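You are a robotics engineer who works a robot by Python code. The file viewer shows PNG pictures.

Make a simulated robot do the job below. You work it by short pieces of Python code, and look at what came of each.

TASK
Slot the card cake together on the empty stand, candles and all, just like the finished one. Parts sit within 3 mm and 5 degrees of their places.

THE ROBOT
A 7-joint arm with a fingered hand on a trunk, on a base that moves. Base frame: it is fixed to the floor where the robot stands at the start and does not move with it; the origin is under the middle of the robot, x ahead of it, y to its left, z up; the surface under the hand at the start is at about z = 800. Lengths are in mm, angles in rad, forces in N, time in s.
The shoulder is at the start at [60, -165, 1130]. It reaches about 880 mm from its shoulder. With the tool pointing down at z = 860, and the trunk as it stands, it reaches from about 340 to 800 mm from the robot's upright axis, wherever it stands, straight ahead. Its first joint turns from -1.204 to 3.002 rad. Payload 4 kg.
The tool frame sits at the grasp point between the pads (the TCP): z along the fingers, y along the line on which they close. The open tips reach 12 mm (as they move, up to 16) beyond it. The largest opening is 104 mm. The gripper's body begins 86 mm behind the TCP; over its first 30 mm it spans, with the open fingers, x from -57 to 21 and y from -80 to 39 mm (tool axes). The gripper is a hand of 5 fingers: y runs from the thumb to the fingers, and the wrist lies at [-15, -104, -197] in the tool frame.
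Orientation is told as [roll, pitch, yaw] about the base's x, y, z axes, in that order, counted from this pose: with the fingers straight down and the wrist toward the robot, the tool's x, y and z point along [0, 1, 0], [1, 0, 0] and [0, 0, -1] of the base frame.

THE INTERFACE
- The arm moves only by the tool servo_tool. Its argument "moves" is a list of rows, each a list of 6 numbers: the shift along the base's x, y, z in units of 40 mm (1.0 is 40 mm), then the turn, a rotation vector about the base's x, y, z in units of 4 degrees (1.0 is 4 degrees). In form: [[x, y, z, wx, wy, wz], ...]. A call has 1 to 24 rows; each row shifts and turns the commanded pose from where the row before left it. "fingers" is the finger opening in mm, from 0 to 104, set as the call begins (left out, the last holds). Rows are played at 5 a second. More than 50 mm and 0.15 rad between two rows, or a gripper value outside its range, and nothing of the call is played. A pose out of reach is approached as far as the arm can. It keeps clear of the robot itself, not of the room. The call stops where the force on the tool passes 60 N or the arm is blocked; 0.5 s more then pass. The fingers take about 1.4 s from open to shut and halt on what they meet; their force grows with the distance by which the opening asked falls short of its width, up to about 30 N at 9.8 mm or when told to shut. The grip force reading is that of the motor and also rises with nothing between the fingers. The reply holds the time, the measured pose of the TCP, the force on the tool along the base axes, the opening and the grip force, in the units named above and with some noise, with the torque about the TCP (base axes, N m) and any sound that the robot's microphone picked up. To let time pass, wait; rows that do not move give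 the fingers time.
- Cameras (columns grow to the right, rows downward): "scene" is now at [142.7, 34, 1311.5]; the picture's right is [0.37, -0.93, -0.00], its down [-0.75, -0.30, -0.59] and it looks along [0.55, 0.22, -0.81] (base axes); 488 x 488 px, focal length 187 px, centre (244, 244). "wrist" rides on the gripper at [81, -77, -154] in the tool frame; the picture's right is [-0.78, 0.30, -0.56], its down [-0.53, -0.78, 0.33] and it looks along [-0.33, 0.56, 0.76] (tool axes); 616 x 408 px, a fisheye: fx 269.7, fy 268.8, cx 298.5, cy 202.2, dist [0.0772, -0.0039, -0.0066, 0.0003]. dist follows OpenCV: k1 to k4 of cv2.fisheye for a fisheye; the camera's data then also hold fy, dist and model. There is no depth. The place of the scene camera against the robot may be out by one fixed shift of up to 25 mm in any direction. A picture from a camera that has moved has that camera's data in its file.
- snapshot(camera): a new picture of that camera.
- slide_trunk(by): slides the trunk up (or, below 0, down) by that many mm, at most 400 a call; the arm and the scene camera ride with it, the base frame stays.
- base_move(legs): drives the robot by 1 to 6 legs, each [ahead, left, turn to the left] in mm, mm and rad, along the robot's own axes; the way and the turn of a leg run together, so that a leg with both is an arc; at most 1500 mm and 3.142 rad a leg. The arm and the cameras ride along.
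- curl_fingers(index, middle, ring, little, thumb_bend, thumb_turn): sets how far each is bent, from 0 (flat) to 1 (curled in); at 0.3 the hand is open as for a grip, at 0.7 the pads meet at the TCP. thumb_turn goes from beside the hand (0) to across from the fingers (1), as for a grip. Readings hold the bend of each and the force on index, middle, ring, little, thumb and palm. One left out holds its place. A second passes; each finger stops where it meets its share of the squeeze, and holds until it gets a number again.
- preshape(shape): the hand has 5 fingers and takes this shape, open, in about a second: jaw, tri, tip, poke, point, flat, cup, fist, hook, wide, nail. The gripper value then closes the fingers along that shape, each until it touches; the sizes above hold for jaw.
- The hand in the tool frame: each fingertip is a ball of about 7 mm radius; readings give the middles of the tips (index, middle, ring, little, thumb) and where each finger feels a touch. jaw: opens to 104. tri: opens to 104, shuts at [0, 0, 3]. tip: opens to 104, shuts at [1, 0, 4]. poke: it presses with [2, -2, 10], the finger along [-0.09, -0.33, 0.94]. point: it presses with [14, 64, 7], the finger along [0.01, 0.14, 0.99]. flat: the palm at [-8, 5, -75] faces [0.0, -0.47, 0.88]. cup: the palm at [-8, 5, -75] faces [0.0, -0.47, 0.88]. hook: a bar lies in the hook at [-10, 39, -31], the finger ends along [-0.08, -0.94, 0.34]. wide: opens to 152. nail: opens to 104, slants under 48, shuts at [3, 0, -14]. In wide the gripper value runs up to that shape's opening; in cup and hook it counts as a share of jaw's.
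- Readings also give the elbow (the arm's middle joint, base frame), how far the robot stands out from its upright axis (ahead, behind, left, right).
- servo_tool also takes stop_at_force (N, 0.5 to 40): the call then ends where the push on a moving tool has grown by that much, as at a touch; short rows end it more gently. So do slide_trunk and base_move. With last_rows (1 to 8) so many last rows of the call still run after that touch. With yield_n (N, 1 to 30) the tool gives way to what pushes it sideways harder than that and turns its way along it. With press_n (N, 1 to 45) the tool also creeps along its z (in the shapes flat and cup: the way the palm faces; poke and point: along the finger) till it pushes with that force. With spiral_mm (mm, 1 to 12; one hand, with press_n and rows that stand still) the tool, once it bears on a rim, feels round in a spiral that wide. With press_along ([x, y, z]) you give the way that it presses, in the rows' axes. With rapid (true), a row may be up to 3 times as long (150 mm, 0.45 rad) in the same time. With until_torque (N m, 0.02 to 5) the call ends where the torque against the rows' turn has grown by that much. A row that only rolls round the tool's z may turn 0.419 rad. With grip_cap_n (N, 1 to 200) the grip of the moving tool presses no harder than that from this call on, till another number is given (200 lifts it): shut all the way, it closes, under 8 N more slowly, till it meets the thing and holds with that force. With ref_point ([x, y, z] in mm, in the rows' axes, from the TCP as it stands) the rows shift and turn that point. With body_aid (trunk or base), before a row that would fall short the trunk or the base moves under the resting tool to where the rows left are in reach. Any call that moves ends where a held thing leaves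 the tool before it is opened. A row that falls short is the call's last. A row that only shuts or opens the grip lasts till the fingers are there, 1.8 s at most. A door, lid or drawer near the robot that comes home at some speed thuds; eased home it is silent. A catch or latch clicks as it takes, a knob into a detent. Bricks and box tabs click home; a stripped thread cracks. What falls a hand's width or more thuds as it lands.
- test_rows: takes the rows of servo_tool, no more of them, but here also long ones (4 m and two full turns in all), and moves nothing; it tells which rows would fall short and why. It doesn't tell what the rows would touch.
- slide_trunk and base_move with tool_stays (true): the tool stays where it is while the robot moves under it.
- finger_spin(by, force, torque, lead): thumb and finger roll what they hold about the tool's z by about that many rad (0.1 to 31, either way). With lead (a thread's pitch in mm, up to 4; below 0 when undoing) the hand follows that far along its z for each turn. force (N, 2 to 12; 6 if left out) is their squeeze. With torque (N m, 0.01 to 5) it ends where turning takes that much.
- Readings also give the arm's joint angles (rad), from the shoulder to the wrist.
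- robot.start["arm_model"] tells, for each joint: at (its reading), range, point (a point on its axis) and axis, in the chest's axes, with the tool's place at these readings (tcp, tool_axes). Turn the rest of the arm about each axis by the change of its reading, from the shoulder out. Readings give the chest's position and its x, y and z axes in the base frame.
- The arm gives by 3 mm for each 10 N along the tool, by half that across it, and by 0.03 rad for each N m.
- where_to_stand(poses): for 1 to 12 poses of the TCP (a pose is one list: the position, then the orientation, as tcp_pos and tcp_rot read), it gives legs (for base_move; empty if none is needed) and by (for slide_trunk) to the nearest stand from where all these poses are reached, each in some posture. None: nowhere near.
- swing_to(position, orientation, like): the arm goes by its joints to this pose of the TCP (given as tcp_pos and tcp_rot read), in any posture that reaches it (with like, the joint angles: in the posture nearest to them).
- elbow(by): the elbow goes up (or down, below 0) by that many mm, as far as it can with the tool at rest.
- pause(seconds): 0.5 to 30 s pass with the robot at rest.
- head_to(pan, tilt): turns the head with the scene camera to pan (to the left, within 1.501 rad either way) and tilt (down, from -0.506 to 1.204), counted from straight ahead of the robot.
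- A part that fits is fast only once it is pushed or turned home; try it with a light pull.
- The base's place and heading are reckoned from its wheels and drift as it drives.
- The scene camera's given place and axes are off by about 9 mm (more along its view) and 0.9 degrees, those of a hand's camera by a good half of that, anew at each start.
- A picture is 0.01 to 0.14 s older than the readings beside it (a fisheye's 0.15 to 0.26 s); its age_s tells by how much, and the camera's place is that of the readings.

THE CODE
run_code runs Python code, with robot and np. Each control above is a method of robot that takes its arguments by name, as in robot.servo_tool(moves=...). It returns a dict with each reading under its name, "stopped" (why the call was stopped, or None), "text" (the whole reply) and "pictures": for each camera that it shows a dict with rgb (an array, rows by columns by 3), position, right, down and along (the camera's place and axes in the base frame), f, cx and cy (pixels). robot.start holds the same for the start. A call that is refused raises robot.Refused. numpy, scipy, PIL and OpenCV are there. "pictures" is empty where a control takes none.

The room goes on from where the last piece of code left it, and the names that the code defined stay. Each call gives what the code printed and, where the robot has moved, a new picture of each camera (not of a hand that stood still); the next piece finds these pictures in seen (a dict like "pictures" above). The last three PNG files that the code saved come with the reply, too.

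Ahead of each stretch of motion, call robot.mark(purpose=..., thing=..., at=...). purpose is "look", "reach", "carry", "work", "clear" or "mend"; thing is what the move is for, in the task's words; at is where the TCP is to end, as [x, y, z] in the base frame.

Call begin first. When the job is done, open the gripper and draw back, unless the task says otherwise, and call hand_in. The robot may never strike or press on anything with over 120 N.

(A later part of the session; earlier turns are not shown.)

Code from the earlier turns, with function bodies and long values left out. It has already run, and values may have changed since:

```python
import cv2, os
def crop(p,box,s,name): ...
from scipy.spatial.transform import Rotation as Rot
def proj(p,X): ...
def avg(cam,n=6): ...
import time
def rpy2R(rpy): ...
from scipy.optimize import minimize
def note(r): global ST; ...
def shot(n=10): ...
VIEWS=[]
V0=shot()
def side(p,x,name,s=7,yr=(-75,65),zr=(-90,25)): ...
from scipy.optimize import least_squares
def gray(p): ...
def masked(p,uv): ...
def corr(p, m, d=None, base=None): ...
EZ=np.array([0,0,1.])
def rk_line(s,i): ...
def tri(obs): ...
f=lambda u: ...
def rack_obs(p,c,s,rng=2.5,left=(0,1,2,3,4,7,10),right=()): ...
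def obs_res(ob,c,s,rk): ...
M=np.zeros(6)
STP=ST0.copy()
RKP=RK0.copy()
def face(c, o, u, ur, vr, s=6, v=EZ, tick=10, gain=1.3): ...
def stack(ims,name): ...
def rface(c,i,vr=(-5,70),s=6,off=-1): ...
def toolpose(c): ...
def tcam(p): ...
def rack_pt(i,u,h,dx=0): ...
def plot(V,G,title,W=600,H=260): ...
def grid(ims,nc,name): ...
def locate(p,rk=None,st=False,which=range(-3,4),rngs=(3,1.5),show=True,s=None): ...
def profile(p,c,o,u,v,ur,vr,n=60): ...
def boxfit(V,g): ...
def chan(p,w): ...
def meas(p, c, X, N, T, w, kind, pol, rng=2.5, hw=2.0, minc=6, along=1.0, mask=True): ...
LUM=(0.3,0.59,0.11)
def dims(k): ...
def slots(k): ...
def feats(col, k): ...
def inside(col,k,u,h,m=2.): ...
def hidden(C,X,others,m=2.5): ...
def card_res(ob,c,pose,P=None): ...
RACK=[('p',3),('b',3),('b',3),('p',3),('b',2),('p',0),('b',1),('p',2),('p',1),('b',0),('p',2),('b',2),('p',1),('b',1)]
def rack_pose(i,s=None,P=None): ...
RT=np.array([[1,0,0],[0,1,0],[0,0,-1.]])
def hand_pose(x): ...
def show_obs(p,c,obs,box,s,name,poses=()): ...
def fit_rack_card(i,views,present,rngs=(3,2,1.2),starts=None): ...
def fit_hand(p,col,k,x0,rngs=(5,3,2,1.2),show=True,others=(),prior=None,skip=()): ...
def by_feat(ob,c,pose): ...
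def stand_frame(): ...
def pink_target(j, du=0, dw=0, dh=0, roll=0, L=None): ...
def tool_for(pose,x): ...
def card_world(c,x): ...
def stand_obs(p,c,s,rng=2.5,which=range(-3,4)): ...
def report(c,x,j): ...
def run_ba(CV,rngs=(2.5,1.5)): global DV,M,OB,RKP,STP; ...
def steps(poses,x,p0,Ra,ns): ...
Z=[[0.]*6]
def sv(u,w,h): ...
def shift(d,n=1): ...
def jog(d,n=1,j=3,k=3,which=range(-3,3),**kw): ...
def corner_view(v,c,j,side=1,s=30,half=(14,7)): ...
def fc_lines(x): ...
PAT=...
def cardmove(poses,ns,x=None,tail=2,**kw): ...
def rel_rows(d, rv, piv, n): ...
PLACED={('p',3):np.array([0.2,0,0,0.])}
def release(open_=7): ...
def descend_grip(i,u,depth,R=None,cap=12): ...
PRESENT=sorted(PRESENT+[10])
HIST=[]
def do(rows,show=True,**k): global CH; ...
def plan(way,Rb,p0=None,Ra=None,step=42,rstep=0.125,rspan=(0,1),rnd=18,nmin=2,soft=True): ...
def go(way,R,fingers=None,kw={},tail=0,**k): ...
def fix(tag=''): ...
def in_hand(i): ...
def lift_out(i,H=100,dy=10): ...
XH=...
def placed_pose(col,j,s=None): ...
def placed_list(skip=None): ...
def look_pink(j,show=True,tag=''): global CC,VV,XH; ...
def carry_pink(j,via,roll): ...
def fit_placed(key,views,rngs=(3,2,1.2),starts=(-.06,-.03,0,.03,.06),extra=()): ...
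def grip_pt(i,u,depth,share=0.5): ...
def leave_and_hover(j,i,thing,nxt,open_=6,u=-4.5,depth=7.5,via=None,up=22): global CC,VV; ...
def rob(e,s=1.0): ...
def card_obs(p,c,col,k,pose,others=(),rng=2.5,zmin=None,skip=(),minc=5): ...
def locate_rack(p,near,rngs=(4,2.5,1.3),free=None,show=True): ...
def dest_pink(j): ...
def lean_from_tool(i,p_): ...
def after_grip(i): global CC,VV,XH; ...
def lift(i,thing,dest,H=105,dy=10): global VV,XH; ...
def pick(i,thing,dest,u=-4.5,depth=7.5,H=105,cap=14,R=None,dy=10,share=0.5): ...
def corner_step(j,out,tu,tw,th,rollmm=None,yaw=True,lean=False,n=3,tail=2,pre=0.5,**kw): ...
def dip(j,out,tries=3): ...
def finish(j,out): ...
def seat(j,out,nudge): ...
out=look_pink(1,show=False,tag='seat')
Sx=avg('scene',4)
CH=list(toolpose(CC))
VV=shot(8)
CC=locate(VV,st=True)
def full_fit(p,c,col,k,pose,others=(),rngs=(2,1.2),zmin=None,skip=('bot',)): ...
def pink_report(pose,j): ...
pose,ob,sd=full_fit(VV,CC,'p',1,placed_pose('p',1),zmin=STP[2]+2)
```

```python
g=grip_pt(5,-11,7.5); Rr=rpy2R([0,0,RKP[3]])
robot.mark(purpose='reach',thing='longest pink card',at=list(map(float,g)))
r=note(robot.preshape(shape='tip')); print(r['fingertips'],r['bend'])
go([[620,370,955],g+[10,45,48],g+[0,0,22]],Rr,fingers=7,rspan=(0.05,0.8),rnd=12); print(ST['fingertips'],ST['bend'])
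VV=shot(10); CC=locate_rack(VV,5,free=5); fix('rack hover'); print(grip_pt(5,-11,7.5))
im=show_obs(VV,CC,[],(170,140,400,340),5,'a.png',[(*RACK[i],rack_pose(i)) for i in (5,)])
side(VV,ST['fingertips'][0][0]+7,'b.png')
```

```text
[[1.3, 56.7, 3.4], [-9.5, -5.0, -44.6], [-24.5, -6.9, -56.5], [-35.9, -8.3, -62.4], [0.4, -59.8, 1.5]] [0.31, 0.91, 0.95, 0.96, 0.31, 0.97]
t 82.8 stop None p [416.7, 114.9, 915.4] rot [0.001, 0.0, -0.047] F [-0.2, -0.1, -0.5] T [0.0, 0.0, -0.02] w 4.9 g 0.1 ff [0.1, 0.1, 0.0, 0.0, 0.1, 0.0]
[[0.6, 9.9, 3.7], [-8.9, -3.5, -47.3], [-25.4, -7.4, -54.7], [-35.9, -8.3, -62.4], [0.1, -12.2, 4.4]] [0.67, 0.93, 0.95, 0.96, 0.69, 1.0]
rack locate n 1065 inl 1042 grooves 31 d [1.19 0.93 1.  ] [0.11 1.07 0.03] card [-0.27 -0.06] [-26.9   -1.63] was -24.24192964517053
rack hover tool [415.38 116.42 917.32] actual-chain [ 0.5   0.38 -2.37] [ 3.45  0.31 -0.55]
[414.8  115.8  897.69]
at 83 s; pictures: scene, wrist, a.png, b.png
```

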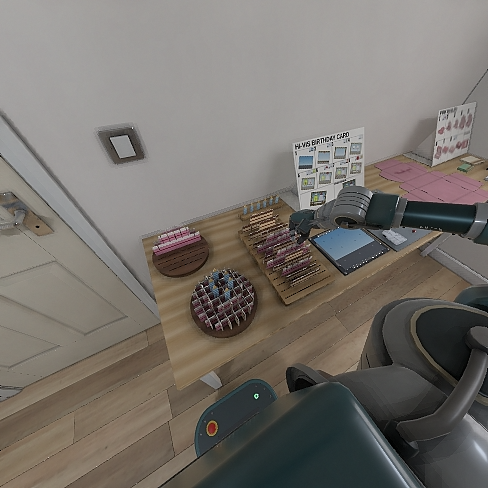

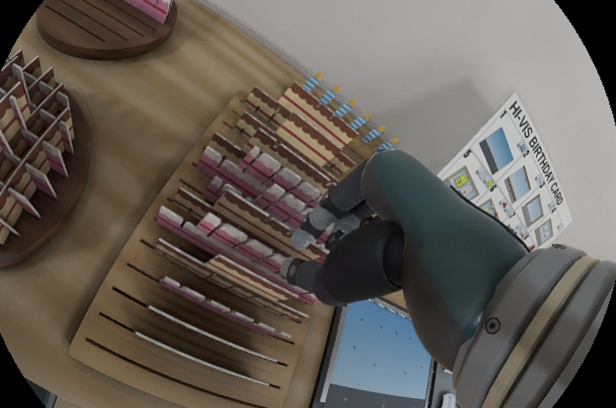

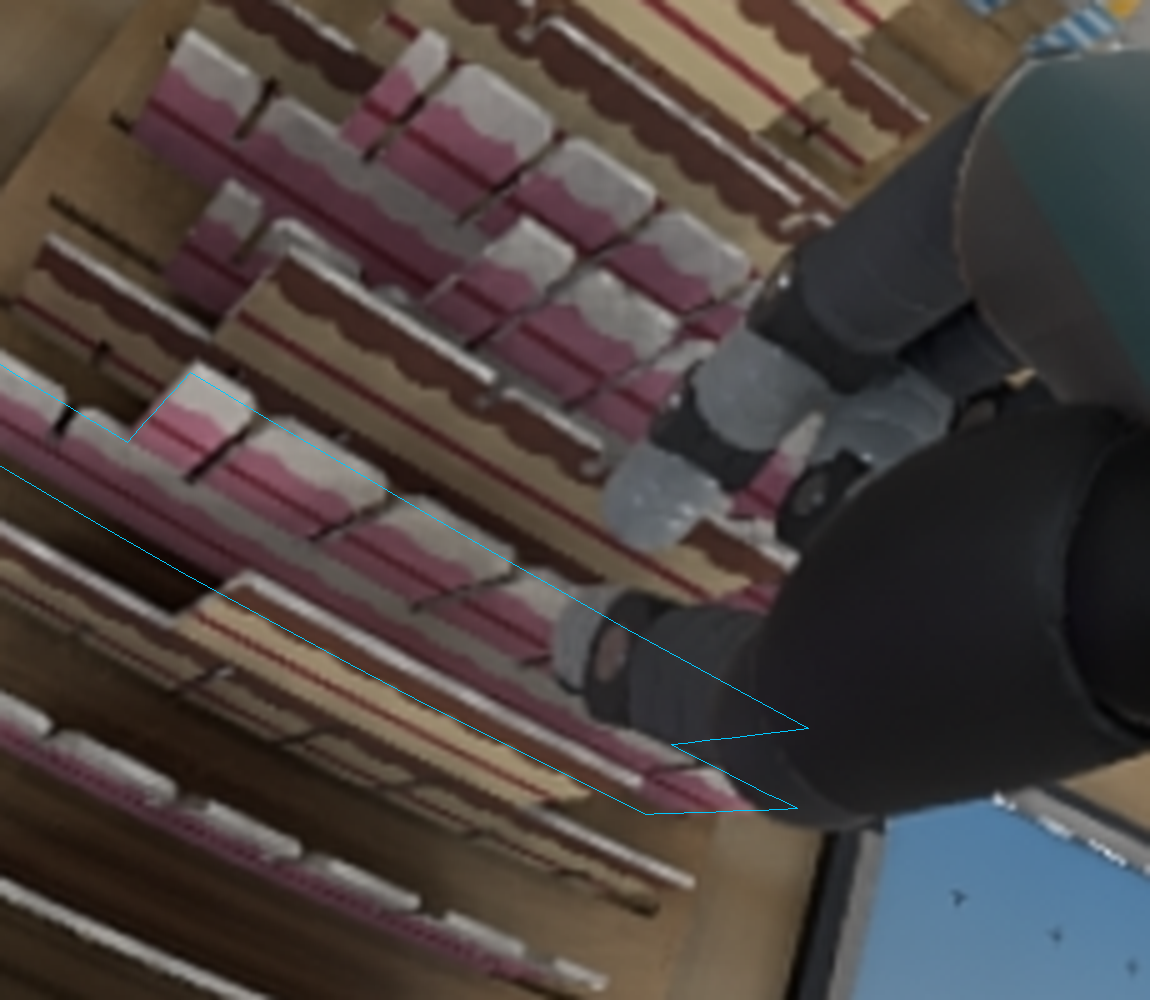

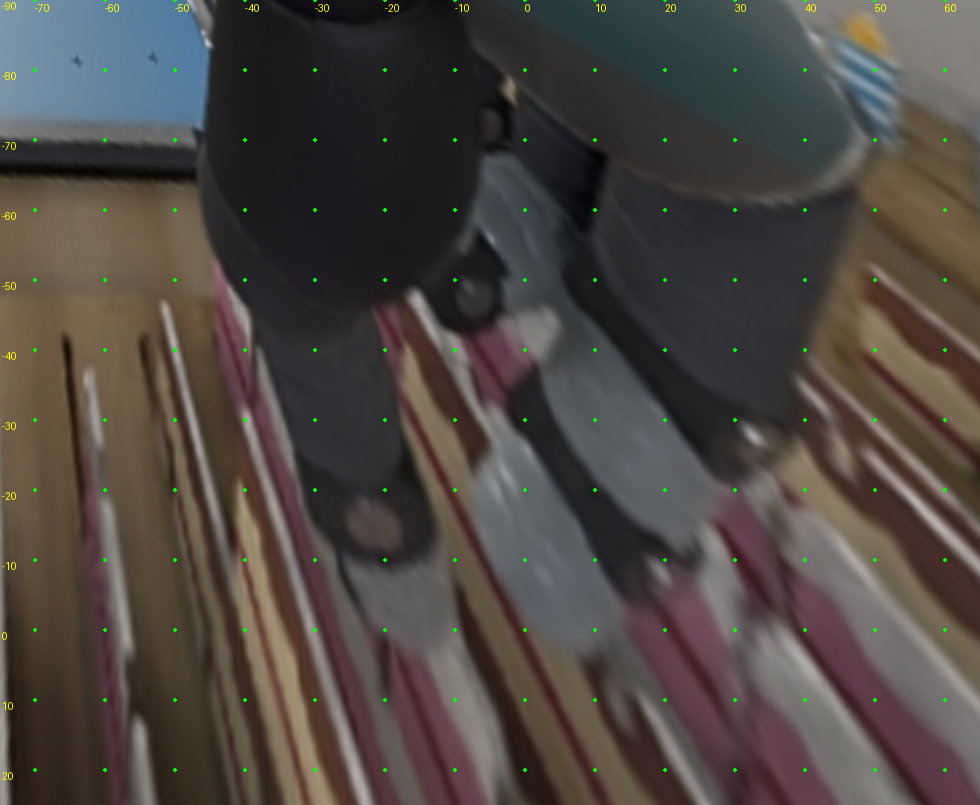

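```python
ok=pick(5,'longest pink card',dest_pink(0),u=-11,depth=7.5); print(ok,ST['fingertips'],ST.get('touch'))
show_obs(VV,tcam(VV),[VV.get('ob',[])],(130,160,370,380),4.5,'a.png')
```

```text
t 84.1 stop None p [414.2, 114.7, 896.7] rot [0.001, 0.002, -0.047] F [-0.6, -1.0, 0.1] T [0.01, -0.01, 0.02] w 4.9 g 0.0 ff [0.0, 0.0, 0.0, 0.0, 0.0, 0.0]
t 85.4 stop None p [414.6, 114.8, 896.2] rot [0.001, 0.0, -0.047] F [-0.5, -0.3, 0.9] T [0.03, -0.02, 0.0] w 0.2 g 14.2 ff [12.9, 0.0, 0.0, 0.1, 12.6, 0.0]
   mean force [0.21, 0.14, 0.25]
   tips [[1.0, 5.6, 3.5], [-8.1, -3.2, -54.1]] [0.6, -6.6, 2.1]
rack locate n 894 inl 809 grooves 30 d [1.26 1.56 1.21] [-0.31 -0.27 -0.03] card [-0.55 -0.01] [-0.03 -0.69] was -3.463616612457326
grip tool [414.86 114.2  895.87] actual-chain [ 0.26 -1.45 -1.82] [ 2.65  1.75 -1.13]
   lean from tool -7
t 87.5 stop None p [414.1, 125.8, 1003.4] rot [0.001, 0.0, -0.047] F [-0.5, -0.4, -0.5] T [0.04, 0.0, -0.01] w 0.2 g 13.8 ff [12.5, 0.1, 0.0, 0.0, 12.4, 0.0]
hand fit t [ 5.4   6.09 94.19] deg [ 2.1  -3.83  2.05] sd [0.23 0.21 0.65] [0.12 0.22 0.09] n 88 inl 61 mad 0.208
True [[1.0, 5.6, 3.5], [-8.9, -1.5, -58.7], [-25.5, -3.8, -66.3], [-37.2, -6.9, -69.5], [-1.1, -6.4, 1.9]] [[1.6, 0.9, 3.9], None, None, None, [-0.5, -0.8, 3.1]]
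at 88 s; pictures: scene, wrist, a.png
```

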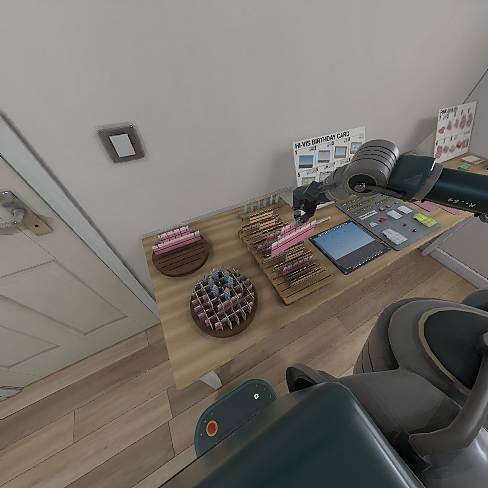

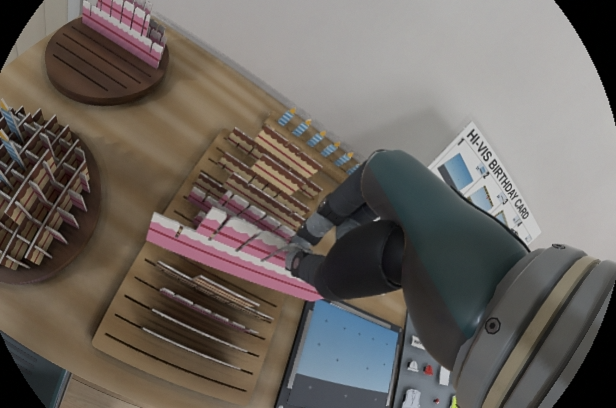

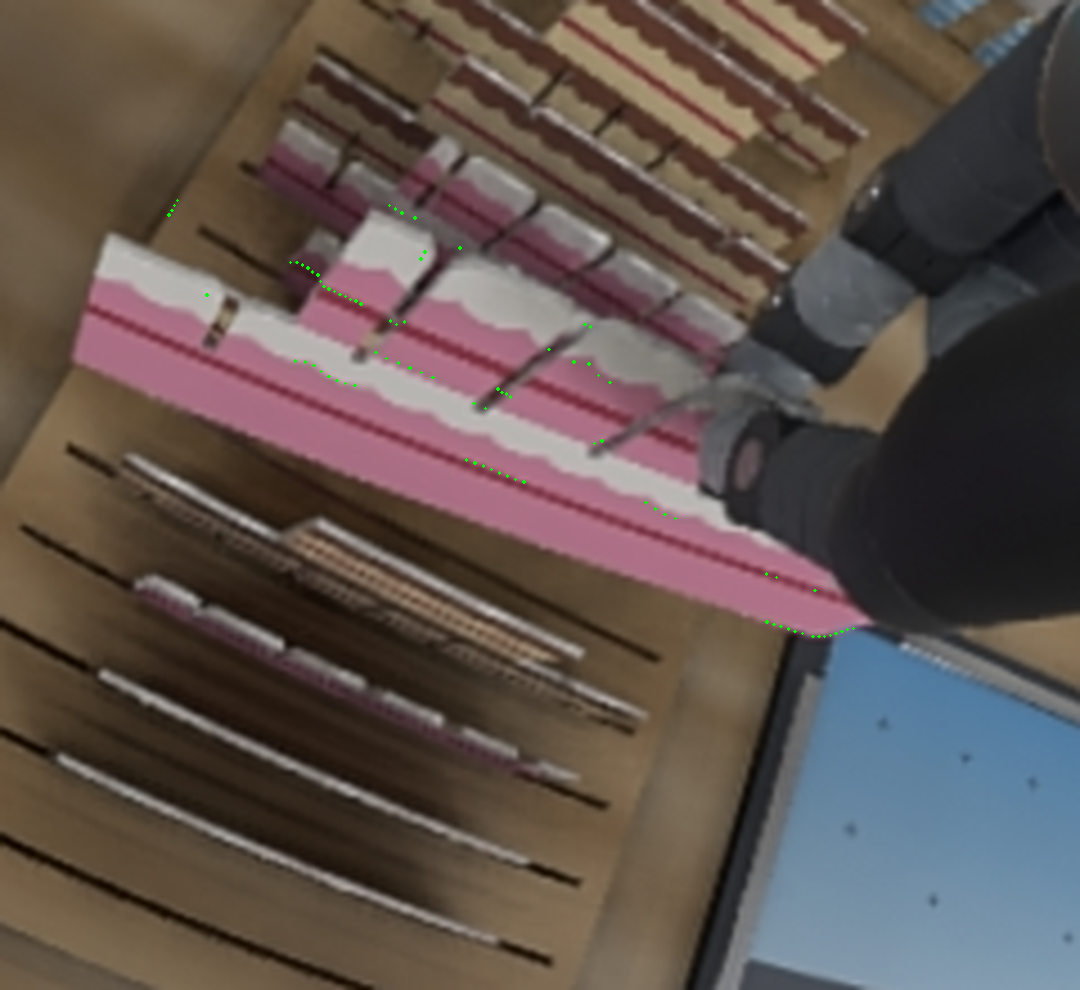

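```python
def tex_pts(col,k):
    L,U=dims(k); uu,hh=np.meshgrid(np.arange(-L+1.5,L-1,2.),np.arange(-8 if col=='p' else 1.5,84,1.5)); uu=uu.ravel(); hh=hh.ravel()
    m=inside(col,k,uu,hh,-1)&(np.abs((uu+11)%22-11)>2); uu,hh=uu[m],hh[m]; up=hh>PAT['H1']
    ice=hh>np.where(up,PAT['hc2'],PAT['hc1'])+PAT['a1']*np.cos(2*np.pi*uu/11); st=np.abs(hh-np.where(up,PAT['hs2'],PAT['hs1']))<2
    C=np.tile([175.,108,132] if col=='p' else [190,170,120],(len(uu),1)); C[ice]=[180,180,175] if col=='p' else [100,62,50]; C[st]=[130,42,58]
    return np.stack([uu,uu*0-1,hh],1),C
def coarse_hand(p,col,k,x0,yaw=14,tilt=8,roll=6):
    c=tcam(p); Q,C=tex_pts(col,k); img=cv2.GaussianBlur(p['f32'],(0,0),0.8); t0,R0_=hand_pose(x0); piv=np.array([0,-0.3,3.3]); q0_=R0_.T@(piv-t0); q0_[1]=0
    def pose(a): R=Rot.from_rotvec(np.radians(a)).as_matrix()@RT; return piv-R@q0_,R
    def score(a):
        t,R=pose(a); uv=proj(c,t+Q@R.T); ok=~masked(p,uv); u=uv[ok].astype(np.float32)
        I=cv2.remap(img,u[None,:,0],u[None,:,1],cv2.INTER_LINEAR)[0]; E=C[ok]
        g=np.median(I.sum(1)/E.sum(1)); d=np.linalg.norm(I/I.sum(1,keepdims=True)-E/E.sum(1,keepdims=True),axis=1)/0.04+np.abs(np.log(I.sum(1)/E.sum(1)/g))/0.35
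        return np.mean(np.exp(-d))
    G=[(a,b,c_) for a in np.arange(3-tilt,3+tilt+.1,1.5) for b in np.arange(-roll,roll+.1,3) for c_ in np.arange(-yaw,yaw+.1,1.5)]
    sc=np.array([score(np.array(g)) for g in G]); best=None
    for n in np.argsort(-sc)[:4]:
        so=minimize(lambda a:-score(a),np.array(G[n]),method='Nelder-Mead',options=dict(initial_simplex=np.array(G[n])+np.vstack([np.zeros(3),np.eye(3)]),xatol=0.05,fatol=1e-4))
        t,R=pose(so.x); x,ob,cov=fit_hand(p,col,k,np.r_[t,np.radians(so.x)],rngs=(3,2,1.2),show=False); s=(np.abs(card_res(ob,c,hand_pose(x)))<0.25).sum()
        if best is None or s>best[0]: best=(s,x)
    return best[1]
def track(p,col,k,x0,skip=(),show=True,need=None):
    x,ob,cov=fit_hand(p,col,k,x0,rngs=(4,3,2,1.2),show=False,skip=skip); e=card_res(ob,tcam(p),hand_pose(x))
    if (np.abs(e)<0.3).mean()<0.9 or len(e)<(need or (120 if k<3 else 40)): x=coarse_hand(p,col,k,x0)
    return fit_hand(p,col,k,x,rngs=(1.5,1.2),show=show,skip=skip)
t0=time.time(); v=VIEWS[-2]; XH=np.array([11,0,78.5,0,0,0.]); XH,ob,cov=track(VV,'p',0,XH); print(time.time()-t0)
show_obs(VV,tcam(VV),[ob],(130,160,370,380),4.5,'a.png')
```

```text
hand fit t [  9.76 -10.13  77.61] deg [ 6.75 -1.4  -7.34] sd [0.07 0.07 0.28] [0.04 0.1  0.03] n 296 inl 295 mad 0.060
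8.14475703239441
at 88 s; pictures: a.png
```

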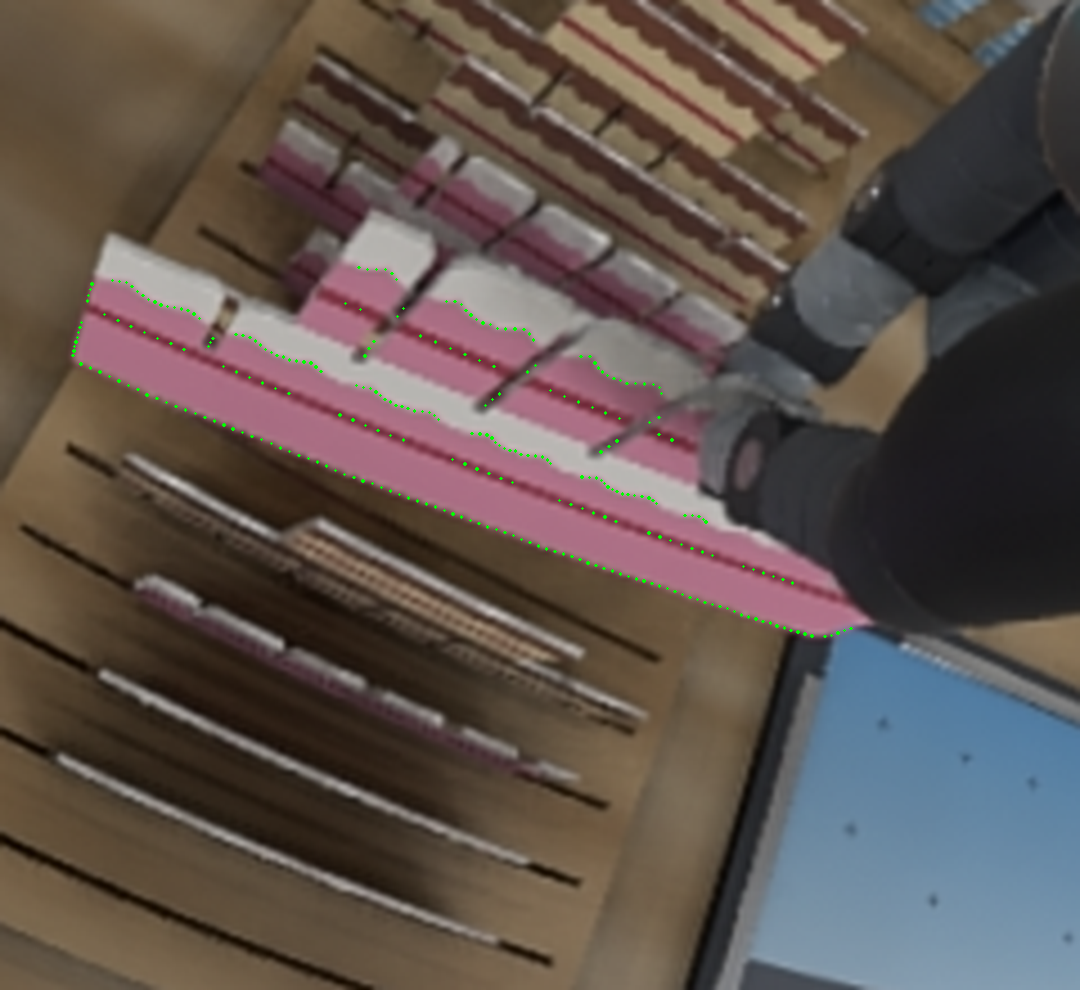

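```python
def look_pink(j,show=True,tag=''):
    global XH,CC,VV
    k=abs(j); VV=shot(12); VV['which']=range(-3,j); CC=locate(VV,st=True,show=show)
    XH,ob,cov=track(VV,'p',k,XH,show=False,skip=('bot',)); t,R=card_world(CC,XH); L=dims(k)[0]
    if min((t+R@[s*L,0,-PAT['Ds']])[2] for s in (1,-1))>STP[2]-1.5: XH,ob,cov=fit_hand(VV,'p',k,XH,rngs=(2,1.2),show=show)
    else: XH,ob,cov=fit_hand(VV,'p',k,XH,rngs=(1.2,),show=show,skip=('bot',))
    VV['ob']=ob; p_,R_=toolpose(CC); e=p_-CH[0]; HIST.append((tag,p_,e,Rot.from_matrix(R_@CH[1].T).as_rotvec()*1000)); print(tag,'tool',p_,'act-chain',e,'in hand deg',np.degrees(XH[3:]),'z %.1f'%XH[2])
    return report(CC,XH,j)
def carry_pink(j,via,roll,h=12):
    pt,Rt=tool_for(pink_target(j,-1.8,-0.25*h,PAT['Ds']+h,roll),XH)
    r=go(via+[pt+sv(0,-14,45),pt],Rt,rspan=(0.1,0.7),rnd=14,tail=2)
    return look_pink(j,tag='hover')
out=carry_pink(0,[[530,190,1005],[590,330,1000]],np.radians(1.4))
show_obs(VV,tcam(VV),[VV['ob']],(120,160,370,400),4.5,'a.png')
```

```text
t 91.1 stop None p [634.3, 438.9, 920.9] rot [0.007, -0.117, -0.149] F [0.4, -0.6, 0.2] T [-0.03, 0.02, -0.01] w 0.2 g 14.5 ff [12.6, 0.0, 0.0, 0.0, 12.7, 0.1]
   mean force [0.03, -0.03, -0.37]
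locate n 36 rms 0.08 d [-0.49  0.23  1.75] [ 0.54  0.11 -1.55]
hand fit t [  9.36 -10.9   77.77] deg [ 7.55 -1.62 -7.57] sd [0.07 0.07 0.27] [0.04 0.09 0.03] n 296 inl 296 mad 0.065
hover tool [634.74 439.03 919.83] act-chain [ 1.3   0.16 -1.89] in hand deg [ 7.55 -1.62 -7.57] z 77.8
left corner (u,w,h) [-1.97 -3.29  9.56]  right corner [-1.9  -2.4  14.45]  lean deg 0.94
at 91 s; pictures: scene, wrist, a.png
```

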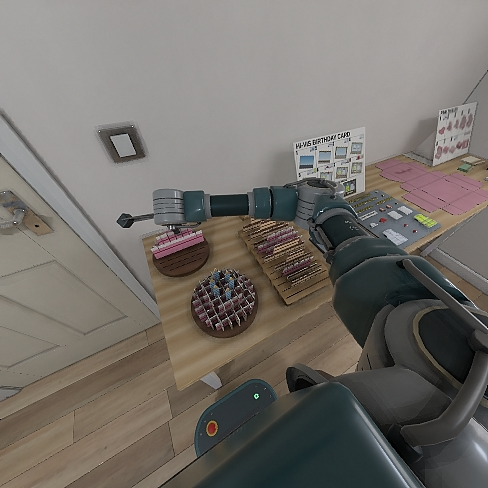

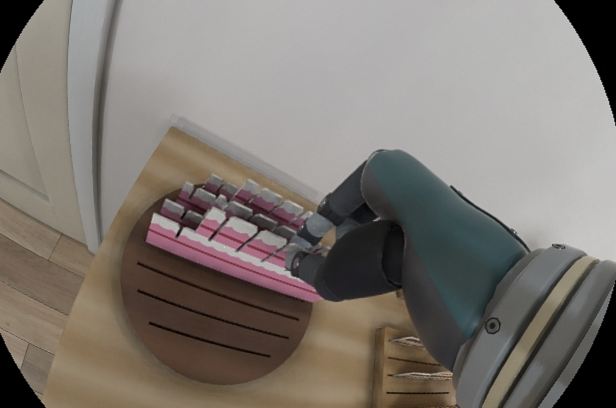

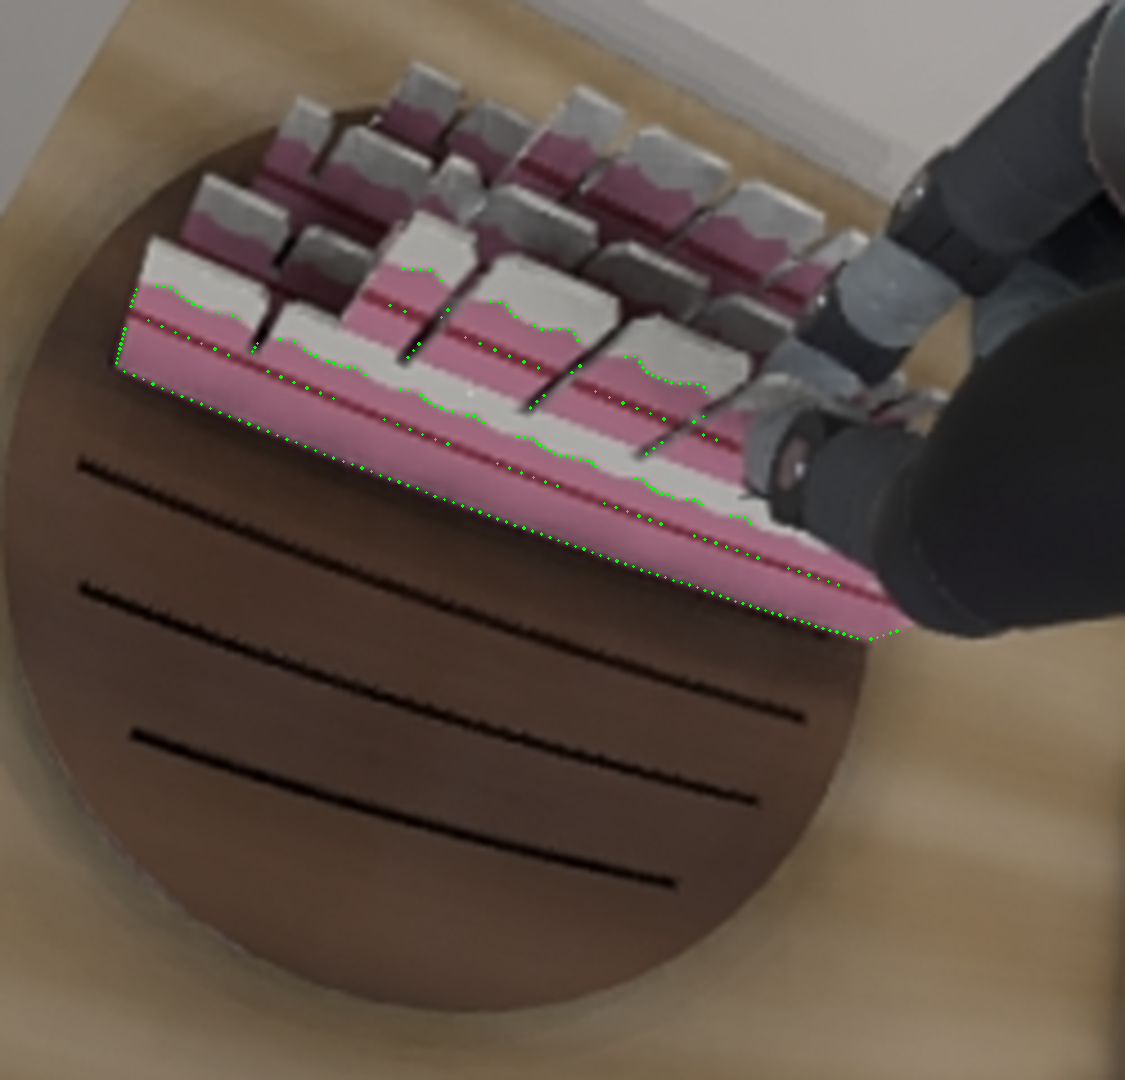

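```python
RIM=np.array([STP[0],STP[1],102.])
def rim_pts(a,rim=None):
    rim=RIM if rim is None else rim; N=np.stack([np.cos(a),np.sin(a),a*0],1); return np.array([rim[0],rim[1],STP[2]])+N*rim[2],N
def rim_obs(p,c,occ,rng=3):
    a=np.radians(np.arange(0,360,5.)); X,N=rim_pts(a); T=np.cross(EZ,N)
    uv,nr,ok,off,pk=meas(p,c,X,N,T,LUM,'edge',1,rng=rng,minc=10); dv=X-c['position']
    ok&=((dv*N).sum(1)>8)&~hidden(c['position'],X,occ,8)
    return a[ok],uv[ok],nr[ok]
def rim_res(ro,c,rim=None): return ((proj(c,rim_pts(ro[0],rim)[0])-ro[1])*ro[2]).sum(1)
sel=[v for v in VIEWS if 'which' in v and len(v['which'])>=4]; sel=[V0]+sel[::3]
cs=[locate(v,st=True,show=False) for v in sel]
for rng in (4,2):
    ros=[rim_obs(v,c,[(col,k,pose) for col,k,pose in placed_list()]+[('p',0,placed_pose('p',jj,np.zeros(4))) for jj in range(max(v.get('which',[3]))+1,4)],rng) for v,c in zip(sel,cs)]
    so=least_squares(lambda x:np.concatenate([rob(rim_res(ro,c,x)/0.2) for ro,c in zip(ros,cs)]),RIM); RIM=so.x
print(RIM,STP[:2],[('%d:%.2f'%(len(ro[0]),np.median(np.abs(rim_res(ro,c))))) for ro,c in zip(ros,cs)])
def locate_st(p,which,occ,cards=(),rngs=(3,1.5),show=True,d0=None):
    d=np.zeros(6) if d0 is None else np.array(d0,float)
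    for rng in rngs:
        c=corr(p,M,d); p['which']=which; ob=stand_obs(p,c,STP,rng,which) if len(which) else []; ro=rim_obs(p,c,occ,rng)
        co=[(card_obs(p,c,key[0],abs(key[1]),placed_pose(*key),[o_ for o_ in occ if np.linalg.norm(o_[2][0]-placed_pose(*key)[0])>0.5 or o_[0]!=key[0]],rng,zmin=STP[2]+3,skip=('bot',)),placed_pose(*key)) for key in cards]
        def F(d):
            c=corr(p,M,d); return np.concatenate([rob(obs_res(ob,c,STP,RKP)/0.15,1.5),rob(rim_res(ro,c)/0.25,1.2),d/([0.0015]*3+[0.9]*3)]+[rob(card_res(o_,c,ps)/0.3)*0.4 for o_,ps in co])
        so=least_squares(F,d,x_scale=[.001]*3+[1]*3); d=so.x
    c=corr(p,M,d); c['d']=d
    if show: print('locate grooves',len(ob),'rim',len(ro[0]),'mad %.2f'%(np.median(np.abs(rim_res(ro,c))) if len(ro[0]) else 0),'cards',[sum(len(x[2]) for x in o_) for o_,_ in co],'d',d[:3]*1000,d[3:])
    return c
def look_pink(j,show=True,tag=''):
    global XH,CC,VV
    k=abs(j); VV=shot(12)
    XH,ob,cov=track(VV,'p',k,XH,show=False,skip=('bot',))
    CC=locate_st(VV,range(-3,j),placed_list()+[('p',k,card_world(corr(VV,M),XH))],show=show); t,R=card_world(CC,XH); L=dims(k)[0]
    if min((t+R@[s*L,0,-PAT['Ds']])[2] for s in (1,-1))>STP[2]-1.5: XH,ob,cov=fit_hand(VV,'p',k,XH,rngs=(2,1.2),show=False)
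    VV['ob']=ob; p_,R_=toolpose(CC); e=p_-CH[0]; HIST.append((tag,p_,e,Rot.from_matrix(R_@CH[1].T).as_rotvec()*1000)); print(tag,'tool',p_,'act-chain',e,'in hand deg',np.degrees(XH[3:]),'z %.1f n %d'%(XH[2],sum(len(o_[2]) for o_ in ob)))
    return report(CC,XH,j)
out=look_pink(0,tag='hover')
corner_step(0,out,-1.8,-0.8,2.6,rollmm=4.5,show=False); out=look_pink(0,tag='near')
```

```text
[637.27 450.68 102.03] [637.15 450.72] ['13:0.07', '21:0.06', '16:0.13', '14:0.11', '29:0.13', '29:0.08', '26:0.10', '24:0.09', '24:0.12']
locate grooves 36 rim 23 mad 0.08 cards [] d [-0.2   0.12  1.81] [ 0.5   0.24 -1.38]
hover tool [634.7  439.16 920.  ] act-chain [ 1.27  0.29 -1.71] in hand deg [ 7.56 -1.62 -7.57] z 77.8 n 296
left corner (u,w,h) [-1.84 -3.3   9.7 ]  right corner [-1.77 -2.4  14.55]  lean deg 0.95
locate grooves 36 rim 23 mad 0.10 cards [] d [-0.66  0.18  0.63] [-0.07 -0.34 -0.75]
near tool [635.8  438.75 913.4 ] act-chain [ 0.36  0.06 -1.02] in hand deg [ 7.38 -1.14 -6.7 ] z 77.7 n 302
left corner (u,w,h) [-0.81 -0.35  4.26]  right corner [-0.75 -3.66  7.13]  lean deg 0.88
at 92 s; pictures: scene, wrist
```

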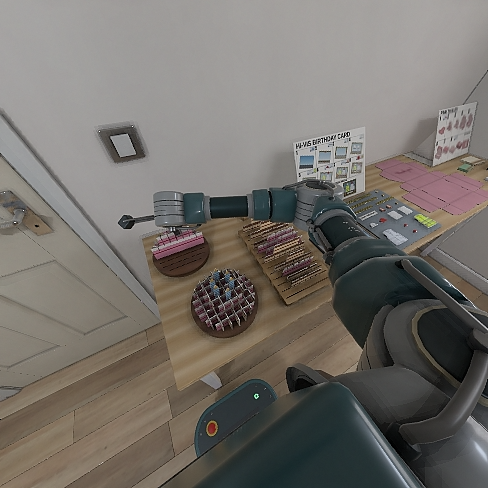

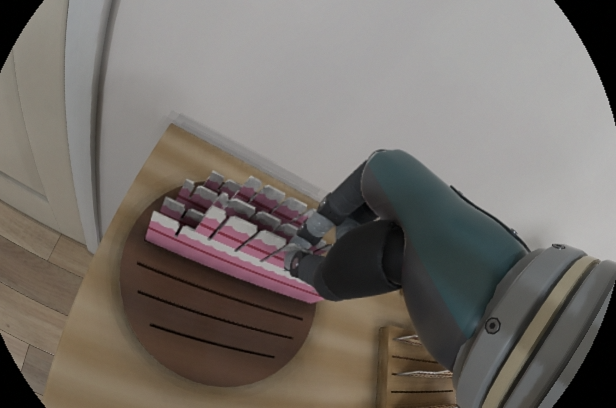

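```python
for n in range(2):
    note(robot.pause(seconds=0.5)); out=look_pink(0,show=False,tag='wait'); print(ST['fingertips'][0],ST['fingertips'][4],ST['finger forces'])
```

```text
wait tool [635.79 438.76 913.62] act-chain [ 0.35  0.08 -0.8 ] in hand deg [ 7.39 -1.14 -6.7 ] z 77.7 n 302
left corner (u,w,h) [-0.82 -0.38  4.42]  right corner [-0.76 -3.58  7.3 ]  lean deg 0.88
[1.7, 5.2, 4.4] [-0.5, -6.6, 1.7] [13.5, 0.0, 0.0, 0.1, 13.5, 0.0]
wait tool [635.85 438.72 913.82] act-chain [ 0.41  0.03 -0.6 ] in hand deg [ 7.44 -1.09 -6.73] z 77.8 n 302
left corner (u,w,h) [-0.81 -0.34  4.64]  right corner [-0.76 -3.48  7.32]  lean deg 0.91
[1.7, 5.2, 4.4] [-0.5, -6.6, 1.7] [13.5, 0.0, 0.0, 0.0, 13.7, 0.0]
at 93 s; pictures: scene, wrist
```

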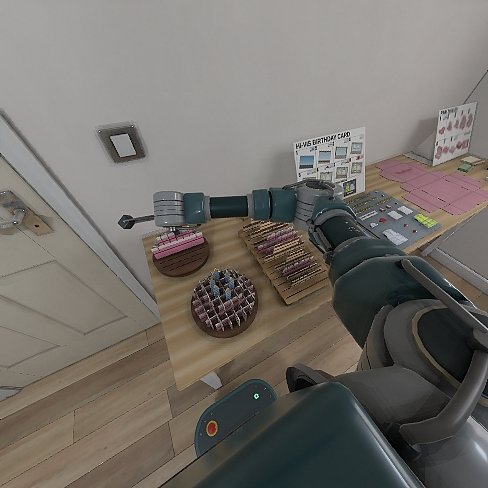

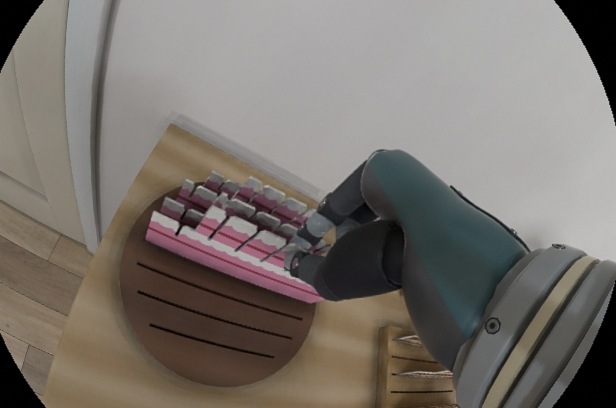

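```python
corner_step(0,out,-1.8,-0.3,1.5,rollmm=4.5,n=2,show=False); out=look_pink(0,show=False,tag='near2')
if out[1][2]-out[0][2]>2.5 and out[0][0]<-0.5: out=dip(0,out)
grid([corner_view(VV,CC,0,s=24),corner_view(VV,CC,0,-1,s=24)],2,'a.png')
```

```text
near2 tool [637.59 438.72 911.08] act-chain [ 0.35  0.13 -1.22] in hand deg [ 7.37 -1.1  -6.73] z 77.6 n 302
left corner (u,w,h) [-1.62 -0.26  1.07]  right corner [-1.56 -0.16  5.52]  lean deg 0.72
dip tool [637.75 438.84 908.14] act-chain [ 0.    0.26 -0.79] in hand deg [ 7.21 -1.13 -6.7 ] z 77.4 n 214
left corner (u,w,h) [-1.46  0.06 -1.71]  right corner [-1.4  -0.08  2.85]  lean deg 0.57
at 95 s; pictures: scene, wrist, a.png
```

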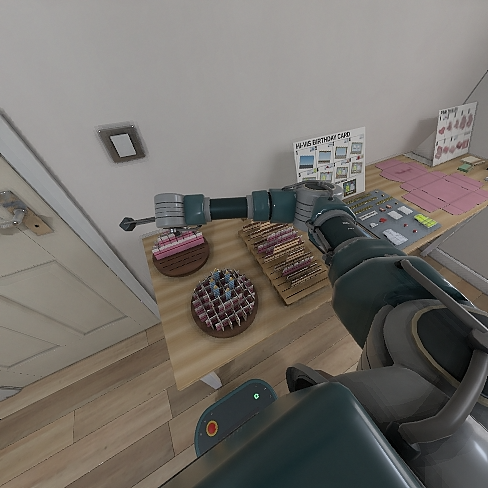

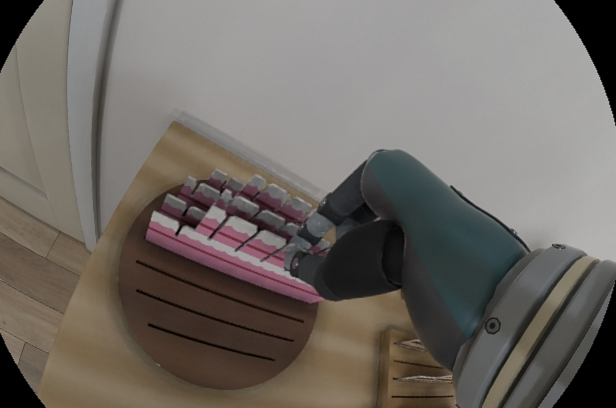

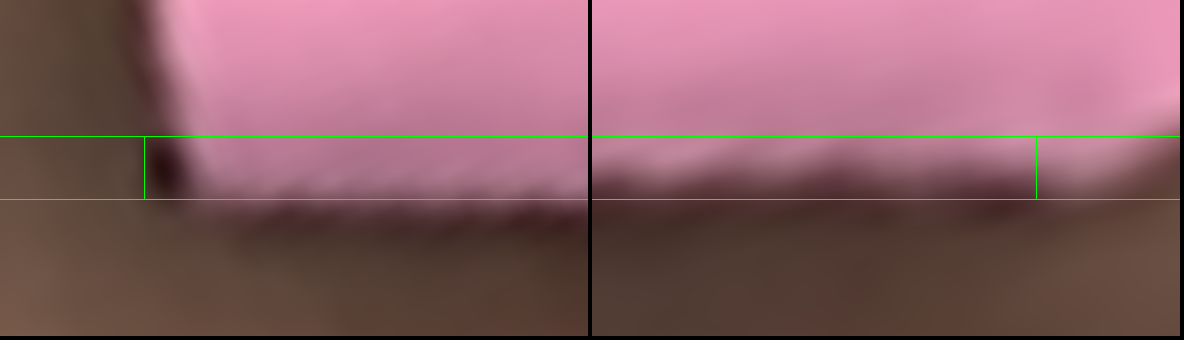

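```python
out=finish(0,out); print(ST['finger forces'])
fit_placed(('p',1),[(VV,CC)],extra=[('p',0,card_world(CC,XH))])
```

```text
slide tool [637.79 441.05 907.3 ] act-chain [-0.01  0.51 -0.75] in hand deg [ 7.22 -1.32 -6.7 ] z 77.5 n 214
left corner (u,w,h) [ 0.4   0.14 -2.97]  right corner [0.48 0.03 2.29]  lean deg 0.52
t 97.8 stop None p [636.0, 439.0, 898.9] rot [0.025, -0.12, -0.142] F [0.1, 0.0, 2.1] T [-0.02, -0.01, 0.01] w 0.2 g 13.9 ff [13.8, 0.0, 0.0, 0.0, 13.9, 0.1]
seat tool [637.25 438.   898.07] act-chain [ 0.12  0.35 -0.74] in hand deg [ 7.22 -0.88 -6.79] z 77.5 n 210
left corner (u,w,h) [ 0.02 -0.13 -9.16]  right corner [ 0.02  0.01 -9.49]  lean deg 0.39
[13.8, 0.0, 0.0, 0.0, 13.9, 0.1]
('p', 1) inl 87 / 88 shift [-0.29  0.17] lean mrad 6
at 98 s; pictures: scene, wrist
```

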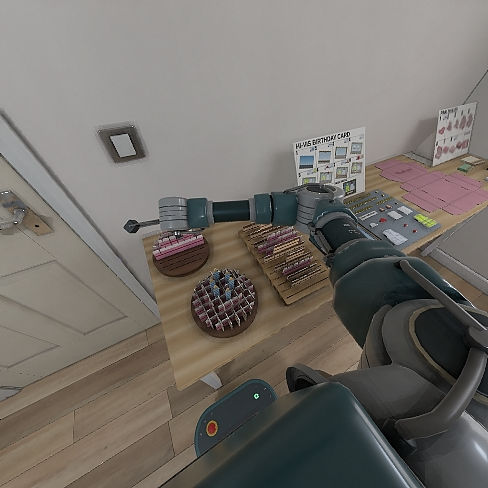

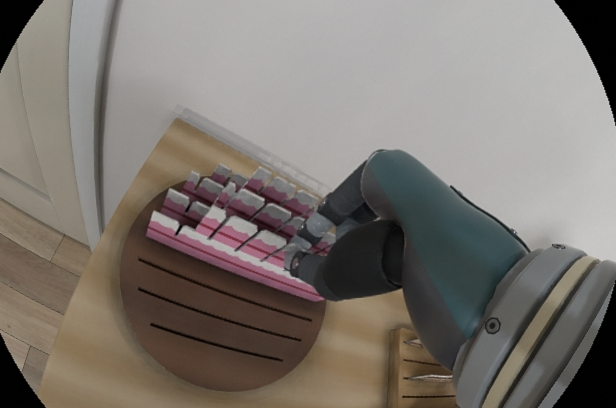

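```python
def leave_and_hover(j,i,thing,nxt,Rr,open_=5,u=-11,depth=7.5,via=None,up=22,share=0.3):
    global VV,CC
    PLACED['p',j]=np.array([0.2,0,0,0.])
    robot.mark(purpose='clear',thing=thing,at=list(map(float,CH[0]+[0,0,25])))
    do([[0.]*6],fingers=open_)
    g=grip_pt(i,u,depth,share)
    do(shift([0,0,4])+shift([0,0,9])+shift([0,0,9]),show=False)
    VV=shot(8); CC=locate_st(VV,range(-3,j),placed_list(),show=False); fit_placed(('p',j),[(VV,CC)])
    pink_report(full_fit(VV,CC,'p',abs(j),placed_pose('p',j),zmin=STP[2]+2)[0],j)
    if ('p',j+1) in PLACED and j<2: fit_placed(('p',j+1),[(VV,CC)])
    robot.mark(purpose='reach',thing=nxt,at=list(map(float,g)))
    go((via or [])+[g+[0,40,up+25],g+[0,0,up]],Rr,rspan=(0.05,0.8),rnd=12)
    VV=shot(10); CC=locate_rack(VV,i,free=i); fix('rack hover'); print(ST['fingertips'][0],ST['fingertips'][4])
def lift(i,thing,dest,H=105,dy=10):
    global VV,XH
    robot.mark(purpose='carry',thing=thing,at=list(map(float,dest)))
    r=do(lift_out(i,H,dy))
    if r['stopped']: return False
    PRESENT.remove(i)
    VV=shot(10); XH,ob,cov=track(VV,*RACK[i],XH); VV['ob']=ob
    return (np.abs(card_res(ob,tcam(VV),hand_pose(XH)))<0.3).mean()>0.88
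RP=rpy2R([0,-0.06,RKP[3]-0.11])
leave_and_hover(0,8,'longest pink card','second pink card with long upper tier',RP,via=[[610,380,945]],depth=7)
```

```text
t 99.1 stop None p [637.2, 437.7, 898.3] rot [0.025, -0.12, -0.142] F [0.0, 0.3, -0.9] T [0.03, 0.01, -0.02] w 4.1 g 0.1 ff [0.0, 0.1, 0.0, 0.0, 0.0, 0.0]
   mean force [-0.05, 0.05, 0.66]
('p', 0) inl 247 / 254 shift [-0.43  0.11] lean mrad 4
pink 0 left [-0.26  0.03 -8.97] right [-0.26 -0.09 -9.13] lean 3
('p', 1) inl 96 / 97 shift [-0.4   0.26] lean mrad 3
t 103.3 stop None p [488.5, 115.2, 917.1] rot [-0.001, -0.054, -0.155] F [-0.3, -0.5, 0.1] T [0.0, -0.01, -0.02] w 4.2 g 0.0 ff [0.1, 0.0, 0.1, 0.0, 0.0, 0.1]
rack locate n 1309 inl 1271 grooves 30 d [ 0.75  0.45 -0.7 ] [-0.28 -0.3  -0.4 ] card [-0.11  0.12] [-30.81   0.95] was -30.0
rack hover tool [486.57 112.91 918.04] actual-chain [-0.61  0.02 -2.15] [0.37 2.25 2.13]
[1.3, 9.9, 5.3] [0.5, -9.8, 3.1]
at 103 s; pictures: scene, wrist
```

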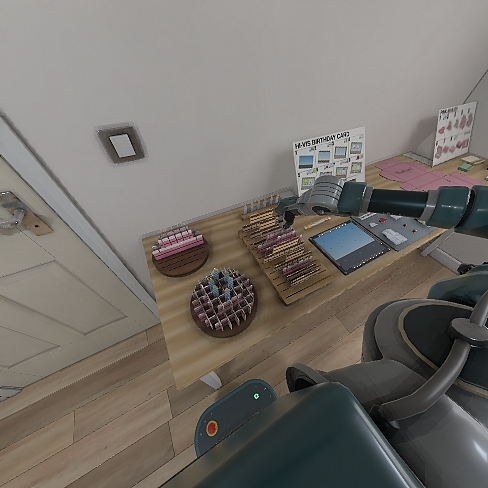

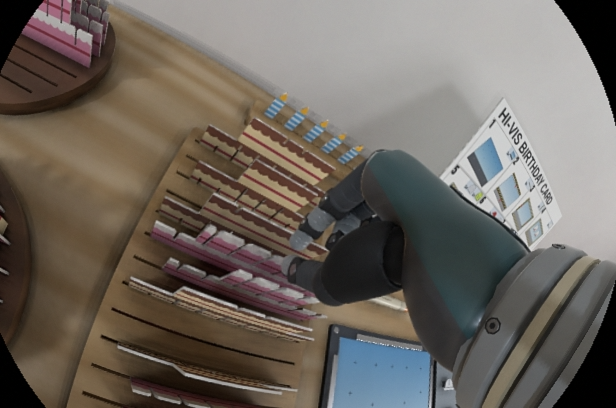

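```python
ok=pick(8,'second pink card with long upper tier',dest_pink(-1),u=-11,depth=7,R=RP,share=0.7)
if ok: out=carry_pink(-1,[[550,200,1005],[580,330,1000]],np.radians(1.4))
show_obs(VV,tcam(VV),[VV.get('ob',[])],(120,160,370,400),4.5,'a.png')
```

```text
t 104.7 stop None p [486.0, 112.6, 896.9] rot [-0.001, -0.056, -0.155] F [-0.8, 0.7, 0.0] T [0.0, 0.01, -0.01] w 4.2 g 0.1 ff [0.1, 0.2, 0.0, 0.0, 0.0, 0.0]
t 106.0 stop None p [486.3, 112.7, 896.9] rot [-0.001, -0.056, -0.155] F [-0.2, -0.4, 0.6] T [0.04, 0.0, 0.0] w 0.1 g 14.1 ff [13.7, 0.0, 0.0, 0.0, 13.5, 0.1]
   mean force [0.22, -0.06, 0.25]
   tips [[2.5, 3.9, 3.5], [-8.0, -3.3, -53.5]] [-1.9, -6.2, 1.7]
rack locate n 1196 inl 1163 grooves 25 d [ 0.14 -0.03  0.36] [-0.54  0.6  -0.56] card [-1.23  0.06] [-16.47   1.82] was -9.809487931905338
grip tool [485.94 111.92 897.81] actual-chain [-0.42 -0.85 -0.38] [0.46 2.   1.78]
   lean from tool -16
t 108.3 stop None p [487.5, 122.3, 1002.5] rot [-0.001, -0.054, -0.155] F [0.4, -0.9, -0.6] T [-0.01, -0.03, 0.01] w 0.1 g 14.1 ff [14.4, 0.1, 0.0, 0.1, 14.4, 0.0]
hand fit t [  6.82 -15.75  79.72] deg [  9.77  -1.54 -21.65] sd [0.09 0.07 0.53] [0.08 0.19 0.05] n 268 inl 259 mad 0.075
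t 111.4 stop None p [610.6, 438.9, 923.8] rot [0.036, -0.168, -0.397] F [-0.2, -0.3, -0.2] T [-0.02, 0.02, 0.0] w 0.1 g 14.2 ff [13.1, 0.0, 0.1, 0.1, 13.1, 0.0]
   mean force [-0.1, -0.05, -0.62]
locate grooves 24 rim 20 mad 0.05 cards [] d [-0.11  0.61 -0.27] [-1.53 -0.66 -1.09]
hover tool [610.44 438.47 923.39] act-chain [ 0.18 -1.53 -1.01] in hand deg [  8.48  -3.19 -10.27] z 80.5 n 289
left corner (u,w,h) [-7.02 16.22  9.57]  right corner [ -3.61 -17.05  15.98]  lean deg -0.78
at 111 s; pictures: scene, wrist, a.png
```

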